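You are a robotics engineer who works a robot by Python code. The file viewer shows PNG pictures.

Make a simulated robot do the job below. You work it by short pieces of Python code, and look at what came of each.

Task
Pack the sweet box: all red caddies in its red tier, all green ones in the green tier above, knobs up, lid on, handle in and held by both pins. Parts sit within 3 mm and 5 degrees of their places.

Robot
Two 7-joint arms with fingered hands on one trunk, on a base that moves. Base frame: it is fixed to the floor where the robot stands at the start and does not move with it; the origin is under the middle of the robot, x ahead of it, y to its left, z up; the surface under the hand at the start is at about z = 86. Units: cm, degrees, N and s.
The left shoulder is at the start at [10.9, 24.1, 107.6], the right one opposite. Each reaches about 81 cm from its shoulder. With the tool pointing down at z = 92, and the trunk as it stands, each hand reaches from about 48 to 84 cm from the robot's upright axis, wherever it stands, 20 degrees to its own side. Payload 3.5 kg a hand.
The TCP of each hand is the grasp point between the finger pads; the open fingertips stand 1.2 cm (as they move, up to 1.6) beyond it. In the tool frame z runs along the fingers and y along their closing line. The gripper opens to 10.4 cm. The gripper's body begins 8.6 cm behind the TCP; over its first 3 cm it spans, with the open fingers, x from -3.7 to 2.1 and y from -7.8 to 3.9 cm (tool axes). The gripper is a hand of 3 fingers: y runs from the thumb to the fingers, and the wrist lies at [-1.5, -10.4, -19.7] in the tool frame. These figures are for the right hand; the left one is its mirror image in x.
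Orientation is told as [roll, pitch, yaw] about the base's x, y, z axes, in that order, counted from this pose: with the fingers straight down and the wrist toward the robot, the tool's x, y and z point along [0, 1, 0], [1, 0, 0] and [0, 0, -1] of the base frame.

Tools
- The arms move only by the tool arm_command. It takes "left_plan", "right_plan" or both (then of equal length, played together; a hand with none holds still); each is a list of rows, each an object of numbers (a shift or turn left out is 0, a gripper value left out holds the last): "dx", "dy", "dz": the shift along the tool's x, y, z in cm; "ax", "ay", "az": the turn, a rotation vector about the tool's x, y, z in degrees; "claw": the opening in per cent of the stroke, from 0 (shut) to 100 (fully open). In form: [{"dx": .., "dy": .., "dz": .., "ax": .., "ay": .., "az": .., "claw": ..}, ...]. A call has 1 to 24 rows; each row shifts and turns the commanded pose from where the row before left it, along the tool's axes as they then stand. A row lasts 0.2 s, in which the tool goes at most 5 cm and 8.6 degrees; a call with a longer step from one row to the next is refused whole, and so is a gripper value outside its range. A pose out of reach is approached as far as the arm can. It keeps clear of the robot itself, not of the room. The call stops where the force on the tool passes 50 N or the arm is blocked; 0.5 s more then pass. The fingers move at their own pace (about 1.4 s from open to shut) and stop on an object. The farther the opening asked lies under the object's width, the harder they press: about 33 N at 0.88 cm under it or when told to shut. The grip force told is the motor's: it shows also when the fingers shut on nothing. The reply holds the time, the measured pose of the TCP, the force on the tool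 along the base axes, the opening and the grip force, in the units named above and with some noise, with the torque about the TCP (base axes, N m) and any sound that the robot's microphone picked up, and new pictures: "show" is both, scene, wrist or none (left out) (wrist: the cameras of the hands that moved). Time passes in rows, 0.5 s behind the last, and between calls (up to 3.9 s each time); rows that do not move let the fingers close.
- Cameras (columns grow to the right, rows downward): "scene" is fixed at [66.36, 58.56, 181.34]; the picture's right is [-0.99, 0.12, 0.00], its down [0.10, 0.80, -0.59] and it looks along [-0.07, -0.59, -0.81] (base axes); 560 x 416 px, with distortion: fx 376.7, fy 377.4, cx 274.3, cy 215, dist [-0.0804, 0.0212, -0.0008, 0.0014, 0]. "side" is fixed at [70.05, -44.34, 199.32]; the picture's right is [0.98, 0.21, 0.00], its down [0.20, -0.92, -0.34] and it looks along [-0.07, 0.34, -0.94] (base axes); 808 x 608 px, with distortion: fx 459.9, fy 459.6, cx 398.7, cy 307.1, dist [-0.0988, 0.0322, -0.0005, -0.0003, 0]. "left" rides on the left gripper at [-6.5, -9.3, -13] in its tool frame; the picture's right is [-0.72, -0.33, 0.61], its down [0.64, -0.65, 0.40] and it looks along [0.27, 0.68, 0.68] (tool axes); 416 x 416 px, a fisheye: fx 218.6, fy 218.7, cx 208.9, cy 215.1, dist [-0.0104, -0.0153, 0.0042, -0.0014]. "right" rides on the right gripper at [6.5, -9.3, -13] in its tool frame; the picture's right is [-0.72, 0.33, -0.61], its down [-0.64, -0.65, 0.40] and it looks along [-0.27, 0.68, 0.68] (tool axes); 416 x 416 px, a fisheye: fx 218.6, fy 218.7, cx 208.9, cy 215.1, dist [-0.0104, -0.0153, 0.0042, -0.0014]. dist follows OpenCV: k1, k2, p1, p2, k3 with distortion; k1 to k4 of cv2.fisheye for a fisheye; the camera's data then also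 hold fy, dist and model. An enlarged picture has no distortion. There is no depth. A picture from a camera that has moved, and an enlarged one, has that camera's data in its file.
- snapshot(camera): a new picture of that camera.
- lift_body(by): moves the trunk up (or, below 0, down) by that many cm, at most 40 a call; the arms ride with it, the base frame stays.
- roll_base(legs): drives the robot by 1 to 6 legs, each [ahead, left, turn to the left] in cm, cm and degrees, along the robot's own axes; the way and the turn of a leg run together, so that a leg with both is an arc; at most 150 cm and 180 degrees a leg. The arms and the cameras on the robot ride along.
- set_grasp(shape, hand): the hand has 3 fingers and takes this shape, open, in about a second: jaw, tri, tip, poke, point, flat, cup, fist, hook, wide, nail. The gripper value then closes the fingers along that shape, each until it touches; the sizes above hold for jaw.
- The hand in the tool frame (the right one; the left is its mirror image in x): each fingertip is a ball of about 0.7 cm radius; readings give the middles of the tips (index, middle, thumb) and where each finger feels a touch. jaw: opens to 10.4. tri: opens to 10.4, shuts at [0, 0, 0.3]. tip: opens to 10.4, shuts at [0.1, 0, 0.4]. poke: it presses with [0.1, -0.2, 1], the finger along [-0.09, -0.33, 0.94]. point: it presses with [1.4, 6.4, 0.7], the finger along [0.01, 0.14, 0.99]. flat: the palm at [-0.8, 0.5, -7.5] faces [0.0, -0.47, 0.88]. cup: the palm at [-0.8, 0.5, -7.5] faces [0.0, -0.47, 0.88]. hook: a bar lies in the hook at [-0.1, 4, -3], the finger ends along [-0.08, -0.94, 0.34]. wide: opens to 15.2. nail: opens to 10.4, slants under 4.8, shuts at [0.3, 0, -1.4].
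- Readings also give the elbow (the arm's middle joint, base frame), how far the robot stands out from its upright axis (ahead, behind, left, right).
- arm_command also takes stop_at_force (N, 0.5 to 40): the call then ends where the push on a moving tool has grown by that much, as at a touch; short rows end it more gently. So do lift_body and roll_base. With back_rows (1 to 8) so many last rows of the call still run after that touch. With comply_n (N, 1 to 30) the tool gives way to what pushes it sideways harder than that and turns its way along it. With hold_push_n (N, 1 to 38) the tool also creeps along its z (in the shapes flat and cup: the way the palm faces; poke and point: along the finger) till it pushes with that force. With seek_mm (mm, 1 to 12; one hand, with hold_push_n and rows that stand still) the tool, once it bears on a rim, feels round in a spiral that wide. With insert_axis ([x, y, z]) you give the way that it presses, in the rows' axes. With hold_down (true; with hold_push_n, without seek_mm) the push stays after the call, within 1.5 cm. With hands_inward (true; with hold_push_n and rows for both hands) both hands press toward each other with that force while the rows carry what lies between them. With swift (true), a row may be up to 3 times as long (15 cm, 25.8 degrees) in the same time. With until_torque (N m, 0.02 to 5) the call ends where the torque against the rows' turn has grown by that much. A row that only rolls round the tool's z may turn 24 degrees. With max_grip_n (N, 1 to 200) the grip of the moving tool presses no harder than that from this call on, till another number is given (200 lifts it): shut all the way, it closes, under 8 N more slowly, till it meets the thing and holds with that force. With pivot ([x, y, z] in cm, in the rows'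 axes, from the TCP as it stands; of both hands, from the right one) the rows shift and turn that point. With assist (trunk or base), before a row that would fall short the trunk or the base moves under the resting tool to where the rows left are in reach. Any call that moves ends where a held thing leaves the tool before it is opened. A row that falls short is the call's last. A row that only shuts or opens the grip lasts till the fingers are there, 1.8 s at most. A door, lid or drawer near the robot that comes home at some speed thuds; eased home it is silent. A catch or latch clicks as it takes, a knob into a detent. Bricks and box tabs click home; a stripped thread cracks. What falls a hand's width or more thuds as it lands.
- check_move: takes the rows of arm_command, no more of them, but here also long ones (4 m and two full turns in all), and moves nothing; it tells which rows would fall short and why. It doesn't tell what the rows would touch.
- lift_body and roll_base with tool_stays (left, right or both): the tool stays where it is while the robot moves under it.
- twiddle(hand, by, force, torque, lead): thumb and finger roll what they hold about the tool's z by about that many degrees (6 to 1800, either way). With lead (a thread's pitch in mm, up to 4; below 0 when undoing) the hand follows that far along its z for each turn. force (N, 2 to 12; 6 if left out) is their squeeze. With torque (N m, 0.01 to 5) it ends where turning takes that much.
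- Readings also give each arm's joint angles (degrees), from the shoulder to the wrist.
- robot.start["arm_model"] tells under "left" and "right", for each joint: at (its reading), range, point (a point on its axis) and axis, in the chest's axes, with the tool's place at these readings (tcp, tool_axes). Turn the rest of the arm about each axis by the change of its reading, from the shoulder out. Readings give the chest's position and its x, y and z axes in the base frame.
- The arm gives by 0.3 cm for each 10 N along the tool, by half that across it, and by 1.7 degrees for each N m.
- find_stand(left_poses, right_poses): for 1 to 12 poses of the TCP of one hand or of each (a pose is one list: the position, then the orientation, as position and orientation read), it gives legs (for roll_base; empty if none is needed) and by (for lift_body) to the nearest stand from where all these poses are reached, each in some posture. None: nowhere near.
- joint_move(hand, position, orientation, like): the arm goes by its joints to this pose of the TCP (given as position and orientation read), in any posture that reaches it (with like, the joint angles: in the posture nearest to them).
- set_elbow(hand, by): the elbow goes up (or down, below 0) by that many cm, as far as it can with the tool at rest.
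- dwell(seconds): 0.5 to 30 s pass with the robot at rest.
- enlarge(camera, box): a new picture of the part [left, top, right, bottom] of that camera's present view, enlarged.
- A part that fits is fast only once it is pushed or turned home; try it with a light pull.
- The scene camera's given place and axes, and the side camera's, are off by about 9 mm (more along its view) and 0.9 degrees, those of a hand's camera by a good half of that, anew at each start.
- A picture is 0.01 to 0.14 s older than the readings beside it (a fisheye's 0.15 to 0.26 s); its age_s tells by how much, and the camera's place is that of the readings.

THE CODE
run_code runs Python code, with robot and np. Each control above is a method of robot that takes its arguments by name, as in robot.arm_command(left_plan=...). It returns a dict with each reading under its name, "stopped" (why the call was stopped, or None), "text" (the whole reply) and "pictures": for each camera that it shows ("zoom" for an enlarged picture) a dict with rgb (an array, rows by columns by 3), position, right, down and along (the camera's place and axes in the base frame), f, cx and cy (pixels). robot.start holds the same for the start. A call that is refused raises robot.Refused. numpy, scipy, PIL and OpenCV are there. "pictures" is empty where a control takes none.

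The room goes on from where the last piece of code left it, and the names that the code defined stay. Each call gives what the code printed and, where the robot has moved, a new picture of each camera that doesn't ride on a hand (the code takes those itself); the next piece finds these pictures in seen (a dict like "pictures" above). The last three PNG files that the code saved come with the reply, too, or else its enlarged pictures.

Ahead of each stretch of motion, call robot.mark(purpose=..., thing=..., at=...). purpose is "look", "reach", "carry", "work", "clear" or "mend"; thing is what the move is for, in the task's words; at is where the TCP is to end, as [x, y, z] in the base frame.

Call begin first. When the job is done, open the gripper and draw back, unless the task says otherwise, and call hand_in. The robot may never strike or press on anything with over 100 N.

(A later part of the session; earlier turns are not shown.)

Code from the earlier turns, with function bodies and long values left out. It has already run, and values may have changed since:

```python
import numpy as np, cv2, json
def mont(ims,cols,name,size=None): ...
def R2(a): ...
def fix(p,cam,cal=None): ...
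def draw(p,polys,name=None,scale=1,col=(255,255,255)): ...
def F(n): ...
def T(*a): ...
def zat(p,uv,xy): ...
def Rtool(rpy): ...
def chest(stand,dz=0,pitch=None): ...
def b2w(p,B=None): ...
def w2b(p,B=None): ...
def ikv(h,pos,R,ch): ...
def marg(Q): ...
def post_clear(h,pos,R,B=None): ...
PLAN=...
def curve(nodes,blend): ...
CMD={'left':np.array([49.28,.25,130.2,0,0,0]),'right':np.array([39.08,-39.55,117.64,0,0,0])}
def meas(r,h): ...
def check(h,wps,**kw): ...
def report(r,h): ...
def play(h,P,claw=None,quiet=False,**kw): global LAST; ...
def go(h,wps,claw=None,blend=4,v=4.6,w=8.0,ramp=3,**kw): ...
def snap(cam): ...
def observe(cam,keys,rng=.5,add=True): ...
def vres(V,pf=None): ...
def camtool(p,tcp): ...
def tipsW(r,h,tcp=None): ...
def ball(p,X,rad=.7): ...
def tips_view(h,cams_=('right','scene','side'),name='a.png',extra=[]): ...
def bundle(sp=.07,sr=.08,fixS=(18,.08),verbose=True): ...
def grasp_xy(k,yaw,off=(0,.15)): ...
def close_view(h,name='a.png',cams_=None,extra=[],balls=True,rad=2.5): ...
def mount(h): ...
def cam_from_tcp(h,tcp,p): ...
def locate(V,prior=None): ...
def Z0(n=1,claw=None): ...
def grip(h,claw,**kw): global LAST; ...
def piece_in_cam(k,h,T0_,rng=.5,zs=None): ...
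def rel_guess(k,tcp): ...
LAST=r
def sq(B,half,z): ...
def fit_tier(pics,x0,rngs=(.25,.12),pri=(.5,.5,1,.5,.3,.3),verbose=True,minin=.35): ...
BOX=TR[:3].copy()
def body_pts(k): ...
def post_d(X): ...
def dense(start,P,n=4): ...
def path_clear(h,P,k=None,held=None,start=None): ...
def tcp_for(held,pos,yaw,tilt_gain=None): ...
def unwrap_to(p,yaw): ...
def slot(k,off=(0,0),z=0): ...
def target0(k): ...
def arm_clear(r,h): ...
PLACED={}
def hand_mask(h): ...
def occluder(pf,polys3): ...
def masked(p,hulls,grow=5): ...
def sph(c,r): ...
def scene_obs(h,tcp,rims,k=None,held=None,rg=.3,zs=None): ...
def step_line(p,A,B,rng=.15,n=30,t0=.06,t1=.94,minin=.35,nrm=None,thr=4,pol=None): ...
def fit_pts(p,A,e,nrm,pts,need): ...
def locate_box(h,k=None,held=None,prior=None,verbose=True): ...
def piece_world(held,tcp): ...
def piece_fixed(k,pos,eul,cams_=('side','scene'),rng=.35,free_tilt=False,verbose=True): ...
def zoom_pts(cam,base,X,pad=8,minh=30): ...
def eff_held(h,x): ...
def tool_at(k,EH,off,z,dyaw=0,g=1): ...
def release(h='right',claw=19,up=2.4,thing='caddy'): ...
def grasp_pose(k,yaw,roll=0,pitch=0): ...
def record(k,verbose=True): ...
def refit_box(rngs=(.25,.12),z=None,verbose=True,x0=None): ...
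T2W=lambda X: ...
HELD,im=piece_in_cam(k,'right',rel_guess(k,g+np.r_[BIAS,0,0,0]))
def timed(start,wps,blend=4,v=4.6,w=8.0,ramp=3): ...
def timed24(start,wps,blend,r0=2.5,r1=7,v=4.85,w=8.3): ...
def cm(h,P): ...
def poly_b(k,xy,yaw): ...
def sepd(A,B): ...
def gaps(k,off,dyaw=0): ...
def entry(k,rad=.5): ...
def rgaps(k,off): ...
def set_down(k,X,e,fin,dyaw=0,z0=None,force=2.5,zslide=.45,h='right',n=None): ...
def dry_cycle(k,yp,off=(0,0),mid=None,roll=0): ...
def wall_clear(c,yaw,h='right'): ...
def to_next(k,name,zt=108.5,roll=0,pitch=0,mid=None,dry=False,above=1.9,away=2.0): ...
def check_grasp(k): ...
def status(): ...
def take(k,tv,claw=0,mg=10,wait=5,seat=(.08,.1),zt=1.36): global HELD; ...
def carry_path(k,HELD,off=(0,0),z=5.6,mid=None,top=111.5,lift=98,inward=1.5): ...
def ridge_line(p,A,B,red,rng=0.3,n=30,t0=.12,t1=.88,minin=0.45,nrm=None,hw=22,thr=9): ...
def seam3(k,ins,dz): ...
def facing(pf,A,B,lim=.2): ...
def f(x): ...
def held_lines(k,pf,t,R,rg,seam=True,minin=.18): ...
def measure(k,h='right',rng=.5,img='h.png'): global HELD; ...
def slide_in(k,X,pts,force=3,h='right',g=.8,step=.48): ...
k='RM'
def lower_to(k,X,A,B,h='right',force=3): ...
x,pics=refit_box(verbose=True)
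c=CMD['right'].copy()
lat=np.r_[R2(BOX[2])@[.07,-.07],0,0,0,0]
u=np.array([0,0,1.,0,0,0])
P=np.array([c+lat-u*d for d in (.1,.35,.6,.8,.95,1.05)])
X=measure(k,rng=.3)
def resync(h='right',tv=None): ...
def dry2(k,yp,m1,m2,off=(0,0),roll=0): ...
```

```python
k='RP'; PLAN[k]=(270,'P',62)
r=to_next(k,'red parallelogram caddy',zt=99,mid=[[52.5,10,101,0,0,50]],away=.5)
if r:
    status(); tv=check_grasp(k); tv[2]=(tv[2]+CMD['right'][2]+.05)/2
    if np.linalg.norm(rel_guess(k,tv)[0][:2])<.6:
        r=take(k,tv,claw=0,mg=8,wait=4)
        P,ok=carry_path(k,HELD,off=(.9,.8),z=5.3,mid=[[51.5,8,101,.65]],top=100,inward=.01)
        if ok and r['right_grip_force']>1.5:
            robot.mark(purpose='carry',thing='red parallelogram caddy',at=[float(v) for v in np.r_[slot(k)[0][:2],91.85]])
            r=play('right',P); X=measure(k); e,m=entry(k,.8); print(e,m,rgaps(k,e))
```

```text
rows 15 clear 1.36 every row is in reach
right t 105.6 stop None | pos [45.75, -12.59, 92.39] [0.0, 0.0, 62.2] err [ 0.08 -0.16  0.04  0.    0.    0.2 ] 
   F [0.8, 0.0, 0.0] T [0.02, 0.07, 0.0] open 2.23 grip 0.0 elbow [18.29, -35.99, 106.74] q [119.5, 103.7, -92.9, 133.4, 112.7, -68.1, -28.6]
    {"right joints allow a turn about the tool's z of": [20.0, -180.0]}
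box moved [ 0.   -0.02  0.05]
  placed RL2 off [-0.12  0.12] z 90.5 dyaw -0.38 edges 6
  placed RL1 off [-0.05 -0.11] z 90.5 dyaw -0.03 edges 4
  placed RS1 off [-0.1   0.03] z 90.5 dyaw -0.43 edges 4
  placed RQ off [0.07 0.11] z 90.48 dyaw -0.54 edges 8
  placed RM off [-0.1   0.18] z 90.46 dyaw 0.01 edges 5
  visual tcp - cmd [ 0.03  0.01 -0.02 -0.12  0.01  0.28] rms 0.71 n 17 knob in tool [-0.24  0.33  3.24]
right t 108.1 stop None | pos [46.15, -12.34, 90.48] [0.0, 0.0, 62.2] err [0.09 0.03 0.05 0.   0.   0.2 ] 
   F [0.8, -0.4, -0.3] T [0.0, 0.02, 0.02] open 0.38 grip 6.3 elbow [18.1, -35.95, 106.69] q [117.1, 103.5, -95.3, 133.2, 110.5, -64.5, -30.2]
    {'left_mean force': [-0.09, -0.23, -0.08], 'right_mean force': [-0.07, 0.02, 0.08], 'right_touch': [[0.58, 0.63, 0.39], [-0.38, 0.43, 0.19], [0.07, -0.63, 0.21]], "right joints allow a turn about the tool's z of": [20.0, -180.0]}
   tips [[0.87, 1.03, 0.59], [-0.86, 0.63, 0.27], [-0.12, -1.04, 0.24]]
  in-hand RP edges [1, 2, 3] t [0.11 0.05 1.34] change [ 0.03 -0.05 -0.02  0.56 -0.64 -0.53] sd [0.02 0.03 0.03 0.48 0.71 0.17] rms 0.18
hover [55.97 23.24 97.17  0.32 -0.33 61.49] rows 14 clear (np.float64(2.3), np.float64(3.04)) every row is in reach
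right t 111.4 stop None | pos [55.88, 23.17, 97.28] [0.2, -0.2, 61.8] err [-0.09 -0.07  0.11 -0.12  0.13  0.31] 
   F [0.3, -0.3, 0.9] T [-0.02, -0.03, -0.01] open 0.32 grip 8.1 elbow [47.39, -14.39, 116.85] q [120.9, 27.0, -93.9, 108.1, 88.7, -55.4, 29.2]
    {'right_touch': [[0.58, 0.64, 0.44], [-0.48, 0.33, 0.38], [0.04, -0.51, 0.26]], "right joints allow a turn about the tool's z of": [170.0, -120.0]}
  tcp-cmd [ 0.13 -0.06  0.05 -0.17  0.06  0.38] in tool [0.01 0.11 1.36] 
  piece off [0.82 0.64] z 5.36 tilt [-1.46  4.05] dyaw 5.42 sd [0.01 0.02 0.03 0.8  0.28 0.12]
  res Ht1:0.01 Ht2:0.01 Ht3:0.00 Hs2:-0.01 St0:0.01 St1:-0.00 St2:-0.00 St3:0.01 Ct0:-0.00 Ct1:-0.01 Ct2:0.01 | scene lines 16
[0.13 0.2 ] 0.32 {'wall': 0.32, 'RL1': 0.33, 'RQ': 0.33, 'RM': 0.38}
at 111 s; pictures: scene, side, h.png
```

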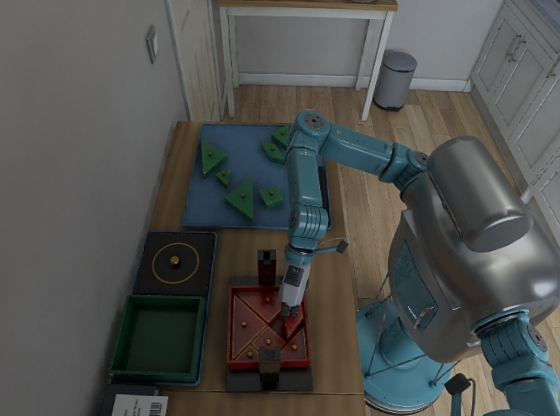

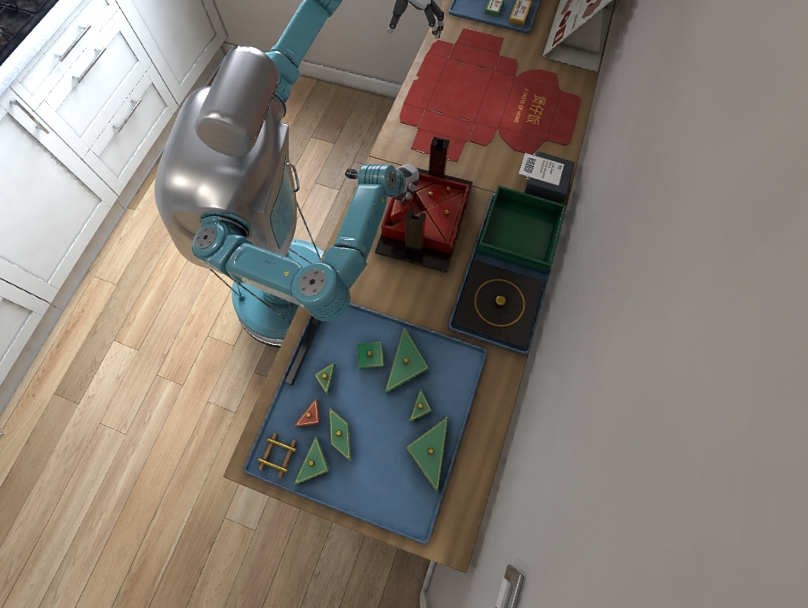

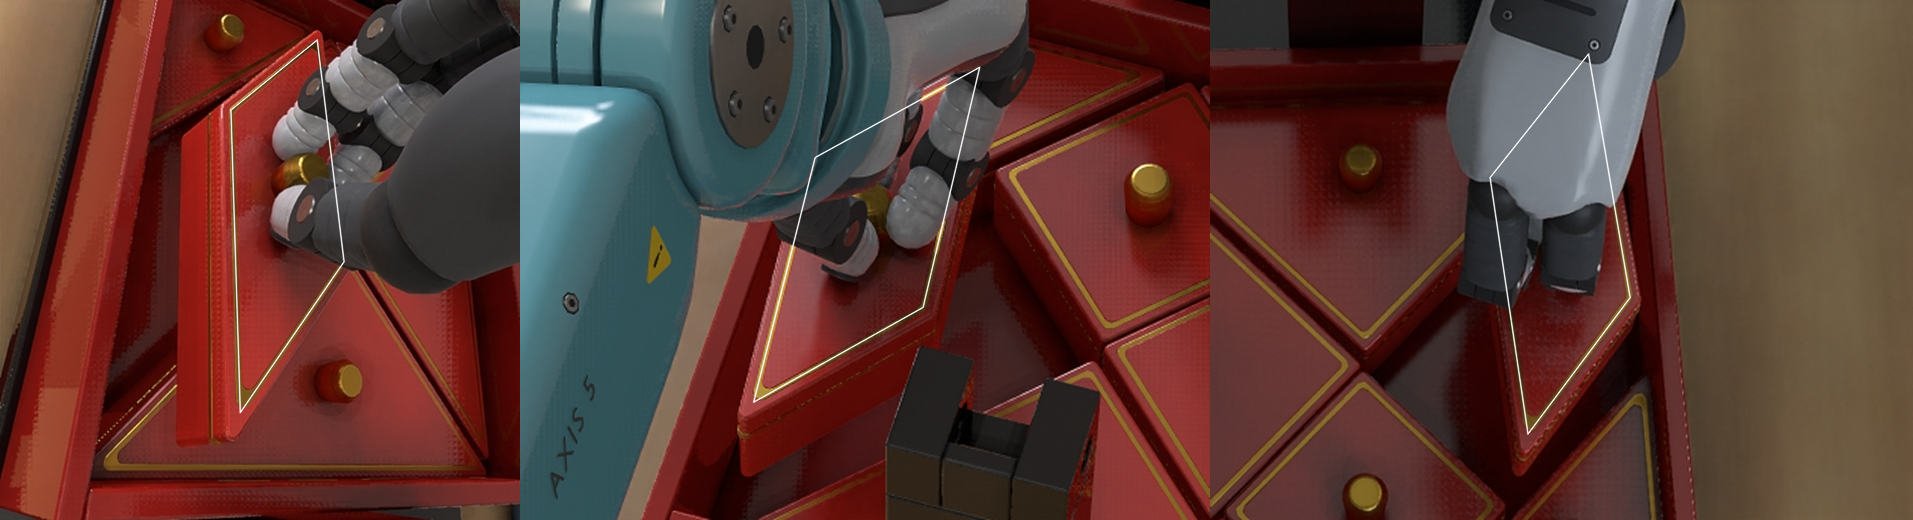

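```python
r=lower_to(k,X,(.65,.55,5.05),(.25,.25,2.9)); X=measure(k,rng=.3)
```

```text
5 (np.float64(1.97), np.float64(5.05))
right t 113.2 stop None | pos [55.33, 22.93, 94.84] [3.1, -3.0, 56.2] err [-0.06  0.1   0.13 -0.09 -0.14  0.28] 
   F [0.4, -0.1, -0.8] T [-0.02, 0.04, 0.0] open 0.31 grip 8.4 elbow [47.29, -15.78, 115.12] q [118.0, 29.9, -95.8, 113.8, 79.4, -51.9, 41.0]
    {'right_touch': [[0.64, 0.66, 0.36], [-0.34, 0.39, 0.34], [0.08, -0.49, 0.31]], "right joints allow a turn about the tool's z of": [170.0, -180.0]}
  tcp-cmd [ 0.11 -0.02  0.11  0.08 -0.09  0.4 ] in tool [0.02 0.12 1.37] 
  piece off [0.22 0.32] z 2.96 tilt [-0.83  0.35] dyaw 0.36 sd [0.01 0.02 0.04 0.93 0.48 0.14]
  res Ht1:0.01 Ht2:0.01 Ht3:0.00 Hs2:-0.01 St0:0.00 St2:0.00 St3:0.00 Ct0:0.00 Ct1:-0.01 Ct2:-0.00 | scene lines 11
at 113 s; pictures: scene, side, h.png
```

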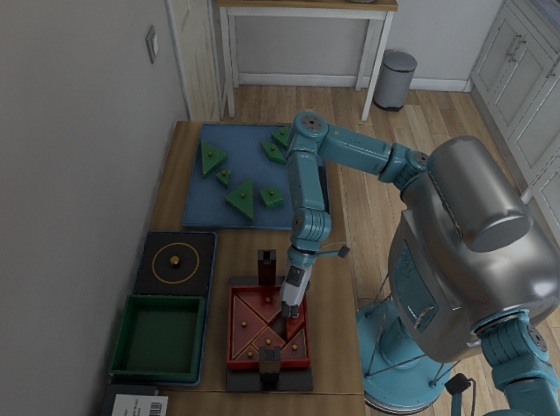

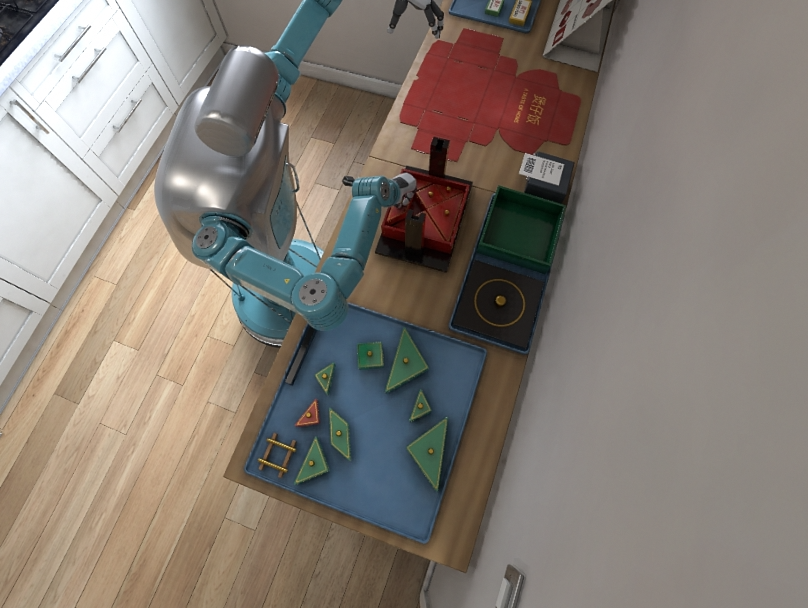

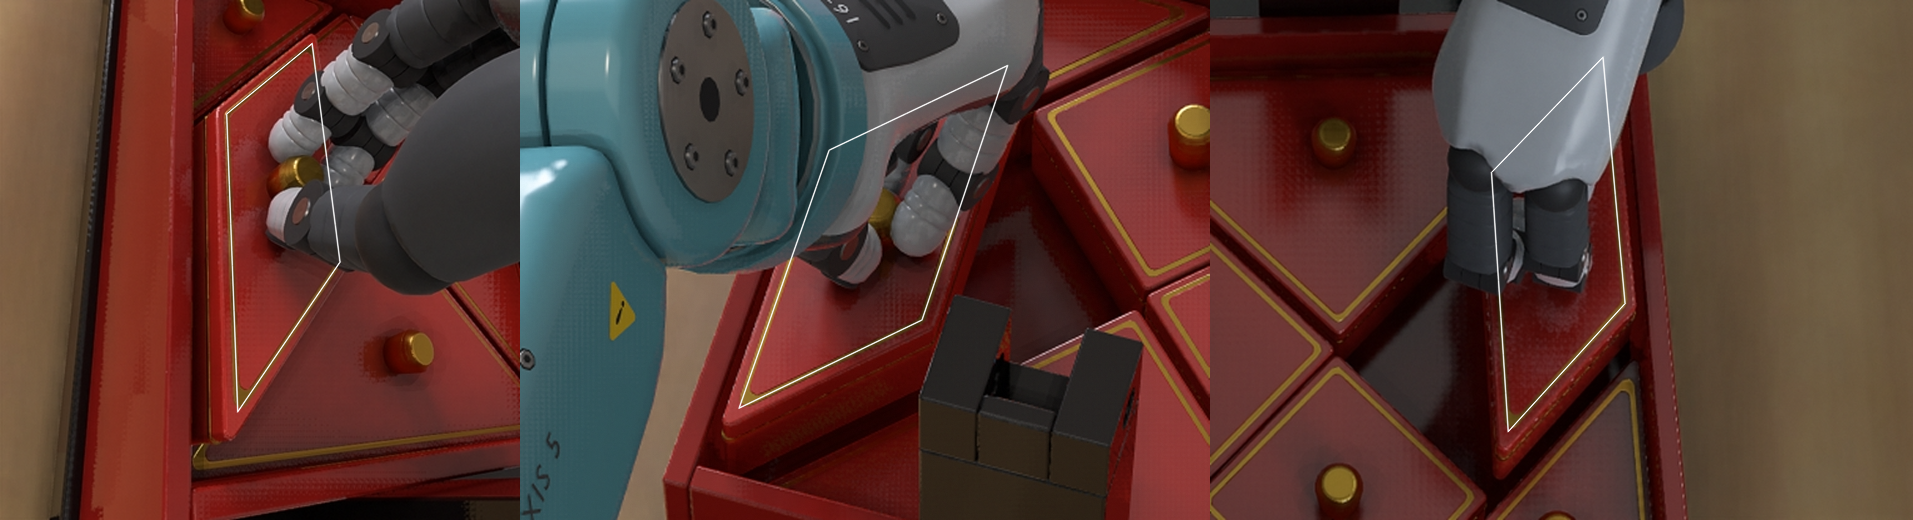

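```python
r=slide_in(k,X,[(.1,.17,2.75),(.08,.14,1.2),(-.08,-.02,.3),(-.12,-.06,.05),(-.12,-.06,-.08)],force=3.5); X=measure(k,rng=.3)
if not r['stopped'] and abs(X[2]-90.5)<.25:
    PLACED[k]=(np.r_[X[:2],X[5]],90.5); release(claw=14,thing='red parallelogram caddy')
    for yp in (-30,-15,0,15): dry2('RS2',yp,[[52,8,101,.15],[54,-22,100,.6]],[[55,-25,102,.3],[62,2,110.5,.65]])
```

```text
rows 9 clear (np.float64(1.55), np.float64(5.7))
right t 115.4 stop None | pos [55.06, 22.5, 91.9] [3.2, -2.3, 55.7] err [ 0.04  0.01  0.23 -0.07 -0.09  0.18] 
   F [1.2, 0.4, 1.7] T [0.05, -0.01, 0.02] open 0.32 grip 8.1 elbow [47.56, -15.89, 113.86] q [116.6, 30.2, -98.8, 115.5, 75.1, -50.0, 44.3]
    {'right_touch': [[0.54, 0.58, 0.38], [-0.44, 0.37, 0.24], [0.04, -0.53, 0.32]], "right joints allow a turn about the tool's z of": [150.0, -180.0]}
  tcp-cmd [ 0.11  0.05  0.14 -0.06 -0.07  0.28] in tool [0.01 0.14 1.33] 
  piece off [-0.1   0.01] z -0.00 tilt [ 0.12 -0.25] dyaw 0.00 sd [0.01 0.02 0.05 1.14 0.77 0.14]
  res Ht1:0.00 Ht3:-0.00 St0:0.00 St2:-0.01 St3:-0.00 Ct0:-0.01 Ct1:-0.00 Ct2:0.00 | scene lines 11
RS2 -30 -> -10 post 6.45 wall 3.25 every row is in reach
RS2 -15 -> 5 post 5.45 wall 3.3 every row is in reach
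RS2 0 -> 20 post 3.93 wall 3.48 every row is in reach
RS2 15 -> 35 post 2.42 wall 3.78 every row is in reach
at 118 s; pictures: scene, side, h.png
```

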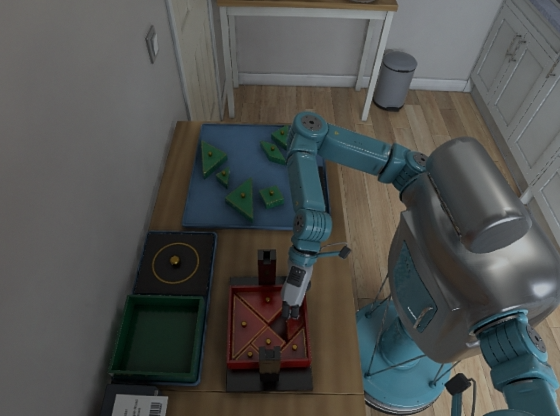

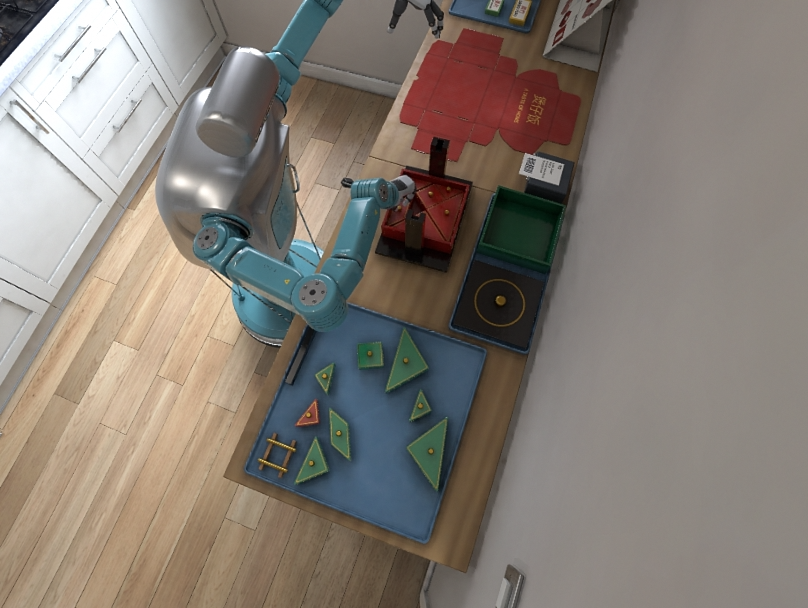

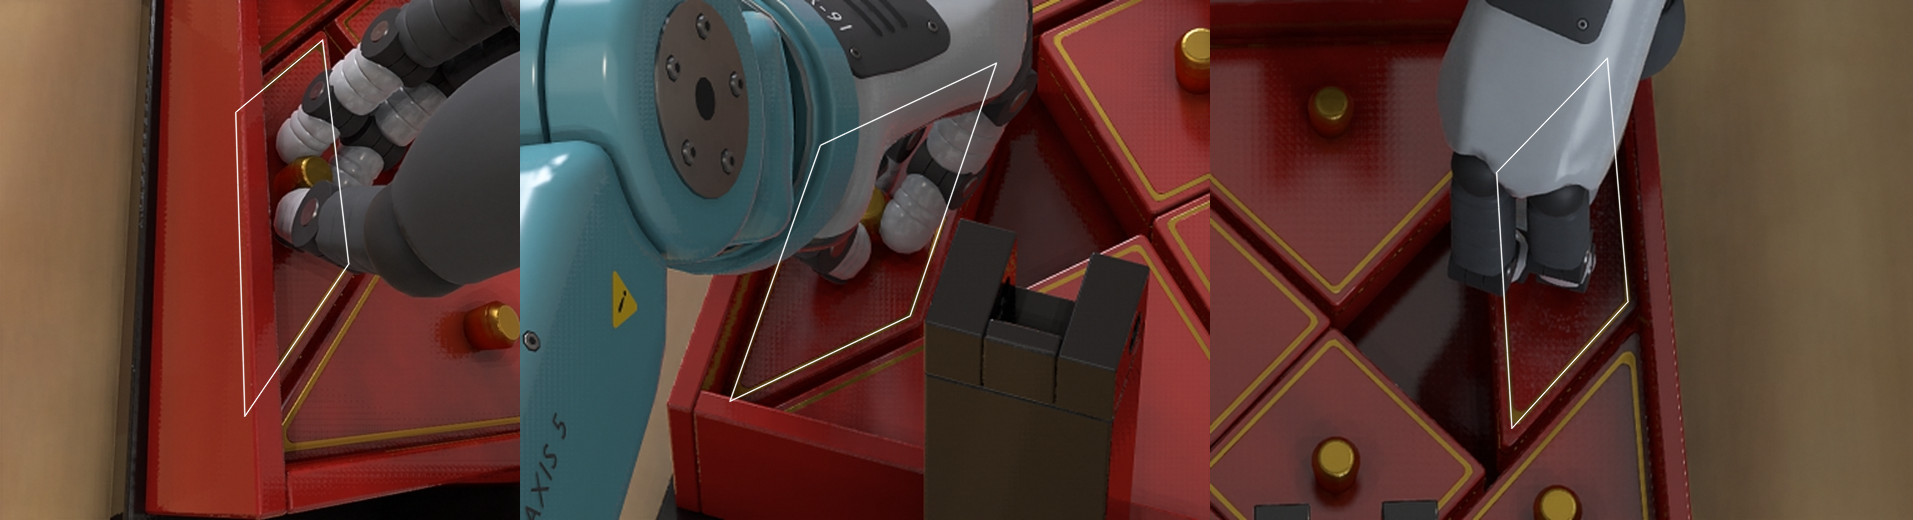

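```python
def fetch(k,name,mid1,mid2,off,z,zt=108.5,top=111.5,away=2.0,inward=1.5,roll=0,mg=8):
    global X,tv
    r=to_next(k,name,zt=zt,mid=mid1,away=away,roll=roll)
    if not r: return
    status(); tv=check_grasp(k); tv[2]=(tv[2]+CMD['right'][2]+.05)/2
    if np.linalg.norm(rel_guess(k,tv)[0][:2])>.8: print('OFF'); return
    r=take(k,tv,claw=0,mg=mg,wait=4)
    P,ok=carry_path(k,HELD,off=off,z=z,mid=mid2,top=top,inward=inward)
    if ok and r['right_grip_force']>1.5:
        robot.mark(purpose='carry',thing=name,at=[float(v) for v in slot(k)[0]+[0,0,1.35]])
        r=play('right',P); X=measure(k); e,m=entry(k,.8); print(e,m,rgaps(k,e))
BIAS=np.array([.22,.06,.03]); k='RS2'; PLAN[k]=(270,'Sb',0)
fetch(k,'last small red caddy',[[52,8,101,0,0,48],[53,-22,100,0,0,22]],[[54,-22,102,.3],[54,8,103,.8]],(0,0),4.4,zt=99,away=.3,top=102,inward=.01)
```

```text
rows 18 clear 1.44 every row is in reach
right t 121.8 stop None | pos [45.11, -35.84, 92.59] [0.2, 0.0, 0.3] err [0.15 0.01 0.24 0.2  0.   0.3 ] 
   F [0.3, -0.3, -0.1] T [-0.01, 0.04, 0.01] open 2.39 grip 0.0 elbow [9.64, -33.37, 99.95] q [134.8, 124.3, -94.3, 116.8, 86.1, -79.5, -3.3]
    {"right joints allow a turn about the tool's z of": [90.0, -100.0]}
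box moved [-0.01  0.03 -0.06]
  placed RL2 off [-0.11  0.1 ] z 90.5 dyaw -0.32 edges 6
  placed RL1 off [-0.03 -0.13] z 90.5 dyaw 0.02 edges 4
  placed RS1 off [-0.1   0.01] z 90.5 dyaw -0.38 edges 4
  placed RQ off [0.07 0.08] z 90.48 dyaw -0.48 edges 8
  placed RM off [-0.09  0.14] z 90.46 dyaw 0.05 edges 5
  placed RP off [-0.09 -0.05] z 90.5 dyaw 0.02 edges 8
  visual tcp - cmd [0.04 0.05 0.14 0.   0.08 0.3 ] rms 0.58 n 20 knob in tool [0.01 0.29 3.4 ]
right t 124.8 stop None | pos [45.26, -35.89, 90.45] [0.2, 0.0, 0.3] err [0.12 0.03 0.1  0.2  0.   0.3 ] 
   F [0.1, 0.2, 0.0] T [-0.01, 0.0, -0.01] open 0.37 grip 6.6 elbow [9.01, -32.89, 99.98] q [134.1, 125.5, -97.5, 116.8, 84.8, -75.8, -4.1]
    {'left_mean force': [0.03, 0.03, -0.16], 'right_mean force': [0.11, -0.11, 0.16], 'right_touch': [[0.57, 0.79, 0.43], [-0.36, 0.45, 0.33], [0.12, -0.46, 0.3]], "right joints allow a turn about the tool's z of": [90.0, -110.0]}
   tips [[0.89, 1.24, 0.48], [-0.87, 0.59, 0.32], [-0.07, -1.01, 0.27]]
  in-hand RS2 edges [0, 1, 2] t [0.14 0.17 1.29] change [ 0.06  0.06 -0.07  1.23 -0.18 -6.89] sd [0.02 0.04 0.06 0.49 0.82 0.6 ] rms 0.45
hover [58.85 24.42 96.15  0.18 -0.84 13.2 ] rows 20 clear (np.float64(0.13), np.float64(0.11)) every row is in reach
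at 125 s; pictures: scene, side, h.png
```

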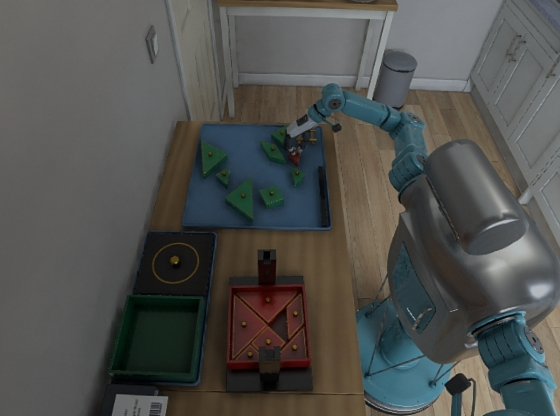

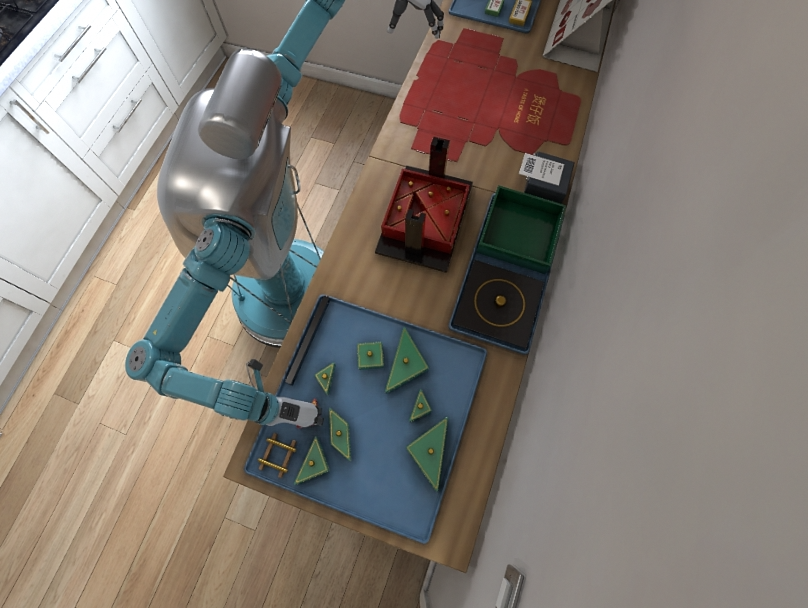

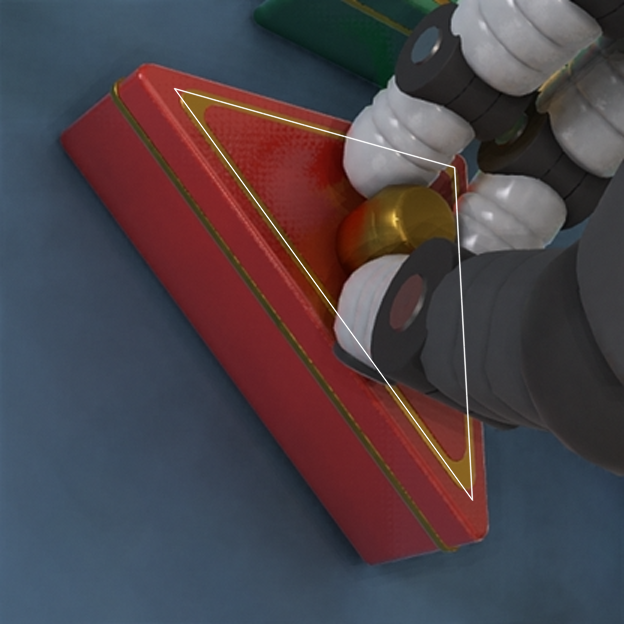

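```python
def carry(k,name,off,z,mid,top=111.5,inward=1.5):
    global X
    P,ok=carry_path(k,HELD,off=off,z=z,mid=mid,top=top,inward=inward)
    if ok:
        robot.mark(purpose='carry',thing=name,at=[float(v) for v in slot(k)[0]+[0,0,1.35]])
        r=play('right',P); X=measure(k); e,m=entry(k,.8); print(e,m,rgaps(k,e))
carry(k,'last small red caddy',(0,0),4.2,[[55,-22,103,.3],[59,2,110.5,.7]],top=110.5,inward=.01)
```

```text
hover [58.85 24.42 95.95  0.18 -0.84 13.2 ] rows 22 clear (np.float64(5.6), np.float64(1.83)) every row is in reach
right t 129.6 stop None | pos [58.8, 24.41, 95.94] [-0.1, -0.8, 13.4] err [-0.05 -0.01 -0.01 -0.28  0.04  0.2 ] 
   F [0.1, -0.4, 0.2] T [0.03, -0.02, 0.04] open 0.4 grip 8.3 elbow [48.51, -7.42, 117.47] q [123.7, 13.5, -95.8, 105.6, 69.9, -80.3, 87.1]
    {'right_touch': [[0.57, 0.77, 0.35], [-0.42, 0.42, 0.32], [0.13, -0.41, 0.35]], "right joints allow a turn about the tool's z of": [100.0, -150.0]}
  tcp-cmd [ 0.11  0.14  0.22 -0.34 -0.    0.36] in tool [0.07 0.28 1.36] 
  piece off [0.02 0.03] z 4.32 tilt [ 2.08 -1.43] dyaw -2.07 sd [0.02 0.03 0.03 1.2  0.45 0.34]
  res Ht0:-0.00 Ht1:0.02 Ht2:0.01 Hs0:-0.01 St0:0.00 St1:0.08 St2:-0.06 Ct0:0.04 Ct2:0.03 | scene lines 25
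[-0.02 -0.05] 0.29 {'RL2': 0.31, 'RL1': 0.29, 'RQ': 0.38, 'RM': 0.59, 'RP': 0.3}
at 130 s; pictures: scene, side, h.png
```

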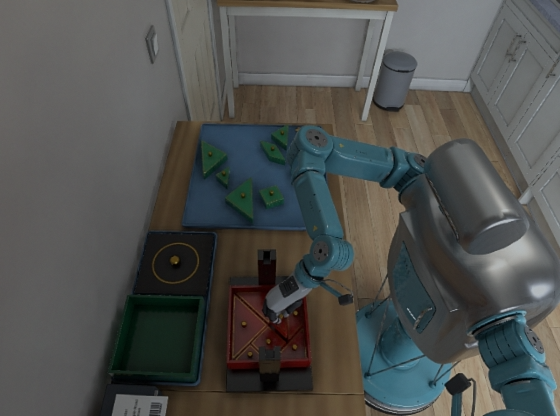

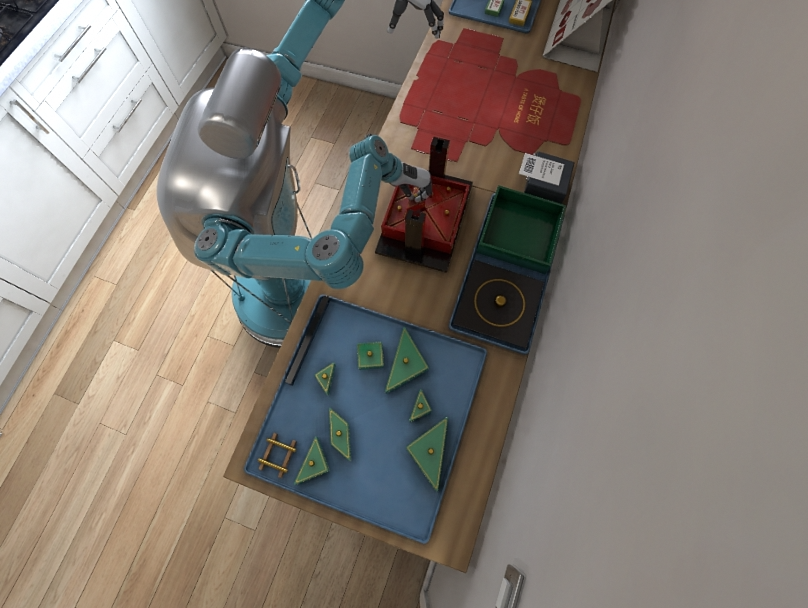

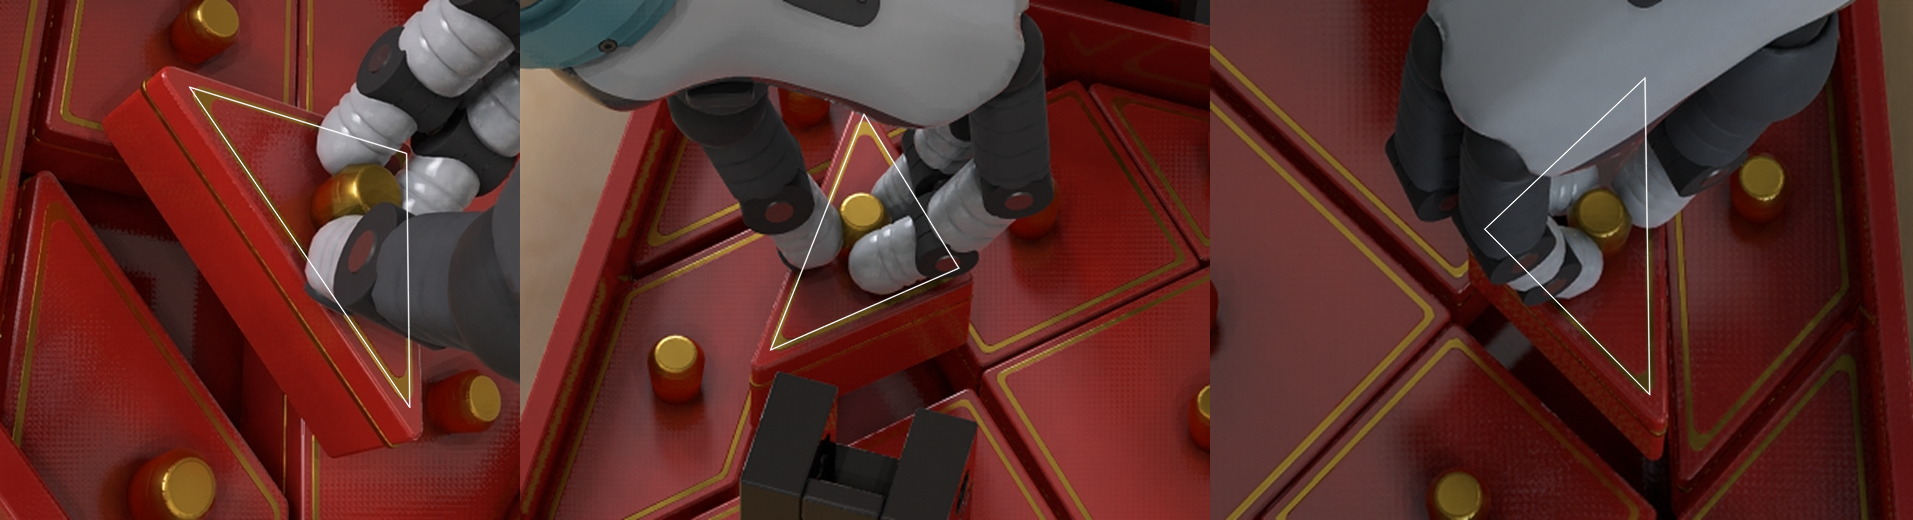

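```python
X[2]-=.08
r=slide_in(k,X,[(-.02,-.03,3.4),(-.02,-.03,.3),(-.02,-.02,.05),(-.02,-.02,-.08)],force=3.5); X=measure(k,rng=.3)
```

```text
rows 11 clear (np.float64(3.91), np.float64(6.12))
right t 132.0 stop None | pos [58.72, 24.35, 91.81] [1.6, 0.5, 15.3] err [-0.13  0.02  0.18 -0.2   0.02  0.05] 
   F [0.0, -0.7, 1.3] T [0.01, -0.05, 0.01] open 0.4 grip 7.4 elbow [49.07, -8.2, 115.33] q [120.0, 15.0, -98.8, 107.5, 66.1, -75.7, 88.2]
    {'right_touch': [[0.64, 0.78, 0.44], [-0.34, 0.51, 0.34], [0.15, -0.39, 0.23]], "right joints allow a turn about the tool's z of": [110.0, -150.0]}
  tcp-cmd [ 0.08  0.08  0.23 -0.17  0.07  0.28] in tool [0.09 0.27 1.33] 
  piece off [-0.05 -0.07] z 0.04 tilt [ 0.06 -0.64] dyaw -0.14 sd [0.01 0.02 0.02 1.06 0.4  0.34]
  res Ht0:0.00 Ht1:0.01 Ht2:0.00 Hs0:0.10 St0:0.00 St1:0.01 St2:0.00 Ct0:0.01 Ct2:0.01 | scene lines 25
at 132 s; pictures: scene, side, h.png
```

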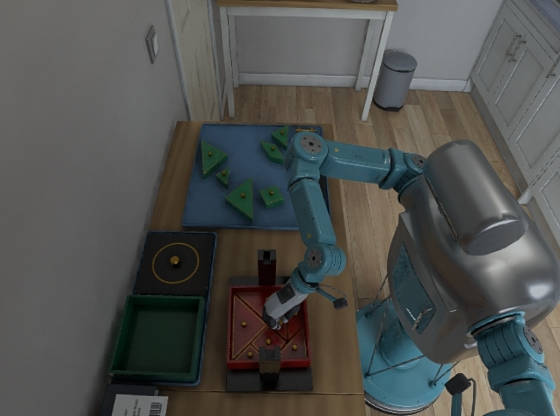

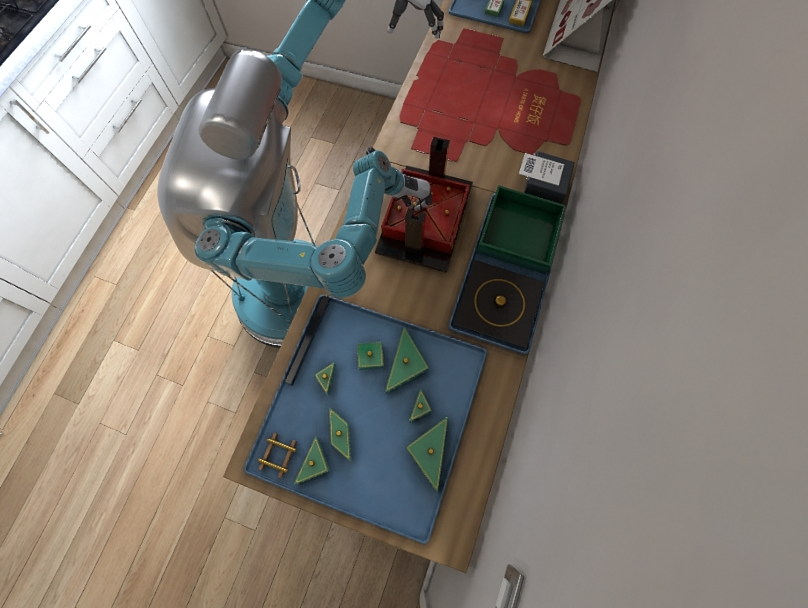

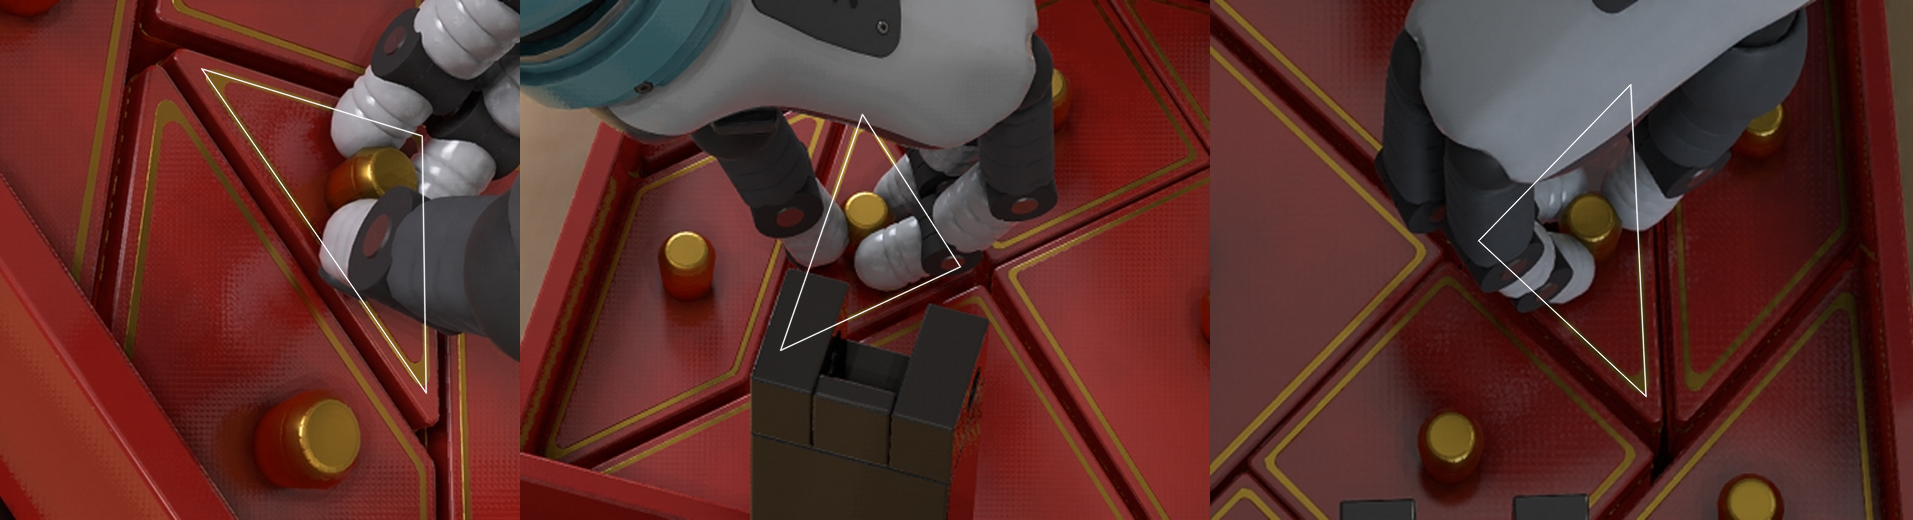

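```python
PLACED[k]=(np.r_[X[:2],X[5]],90.5); release(claw=15,thing='last small red caddy')
cs=np.array([T('s_green',a,'c_green',b)[0] for a,b in [((256,52),(434,347)),((661,168),(78,341)),((567,512),(166,22)),((141,395),(469,27))]]); print(cs)
GT=fit_tier([F('s_green'),F('c_green')],[*cs.mean(0)[:2],-7.6,92.15,9.745,9.1],rngs=(.28,.2,.1),pri=(.5,.5,1,.3,.02,.02))
print(w2b(np.r_[GT[:2],0]))
Qg=sq(GT[:3],9.72,0); print('bottom',zat(F('s_green'),(125,446),Qg[0,:2]),zat(F('s_green'),(537,570),Qg[1,:2]))
b=snap('right'); zz=zoom_pts('right',b,sq(GT[:3],9.7,89),pad=4); bl=snap('left'); zl=zoom_pts('left',bl,sq(GT[:3],9.7,89),pad=4)
pl=[sq(GT[:3],9.745,GT[3]),sq(GT[:3],9.1,GT[3]),sq(GT[:3],9.745,GT[3]-5.0)]
mont([draw(F('s_green'),pl),draw(F('c_green'),pl,scale=1.45),draw(fix(zz,'right'),pl,scale=1.45),draw(fix(zl,'left'),pl,scale=1.45)],2,'h.png')
for h in ('right','left'):
    for al in (10,15,20,25):
        out=[]
        for dep in (1.5,2.5):
            p=b2w([-9.42,0,GT[3]-dep],GT[:3])[0]; R=Rtool([0,-al,GT[2]]); Q,El,Wp,val=ikv(h,p[None],R[None],chest((7.3,17.5,5)))
            out.append((round(post_clear(h,p,R),2),bool(val[0]),round(float(marg(Q).max()))))
        print(h,al,out)
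```

```text
[[80.37 35.2  92.01]
 [99.94 32.46 92.11]
 [97.03 13.54 92.67]
 [77.88 15.92 92.15]]
tier [88.937, 24.166, -8.04, 92.16, 9.77, 9.081] [(0, 4, 0, -0.0), (0, 4, 1, 0.02), (0, 4, 2, -0.0), (0, 4, 3, 0.0), (0, 5, 0, -0.01), (0, 5, 1, 0.01), (0, 5, 2, -0.01), (0, 5, 3, -0.01), (1, 4, 0, -0.01), (1, 4, 1, -0.01), (1, 4, 2, -0.01), (1, 4, 3, -0.03), (1, 5, 0, 0.02), (1, 5, 1, -0.02), (1, 5, 2, 0.0), (1, 5, 3, 0.0)]
[[26.63  2.24  0.  ]]
bottom [77.97 15.9  87.17] [97.35 13.11 87.57]
right 10 [(np.float64(1.37), True, 16), (np.float64(1.37), True, 16)]
right 15 [(np.float64(0.4), True, 18), (np.float64(0.4), True, 18)]
right 20 [(np.float64(-0.47), True, 19), (np.float64(-0.47), True, 19)]
right 25 [(np.float64(-1.23), True, 20), (np.float64(-1.23), True, 20)]
left 10 [(np.float64(1.01), True, 34), (np.float64(0.56), True, 34)]
left 15 [(np.float64(0.22), True, 36), (np.float64(-0.06), True, 36)]
left 20 [(np.float64(-0.18), True, 39), (np.float64(-0.22), True, 39)]
left 25 [(np.float64(-0.28), True, 41), (np.float64(-0.28), True, 40)]
at 134 s; pictures: scene, side, h.png
```

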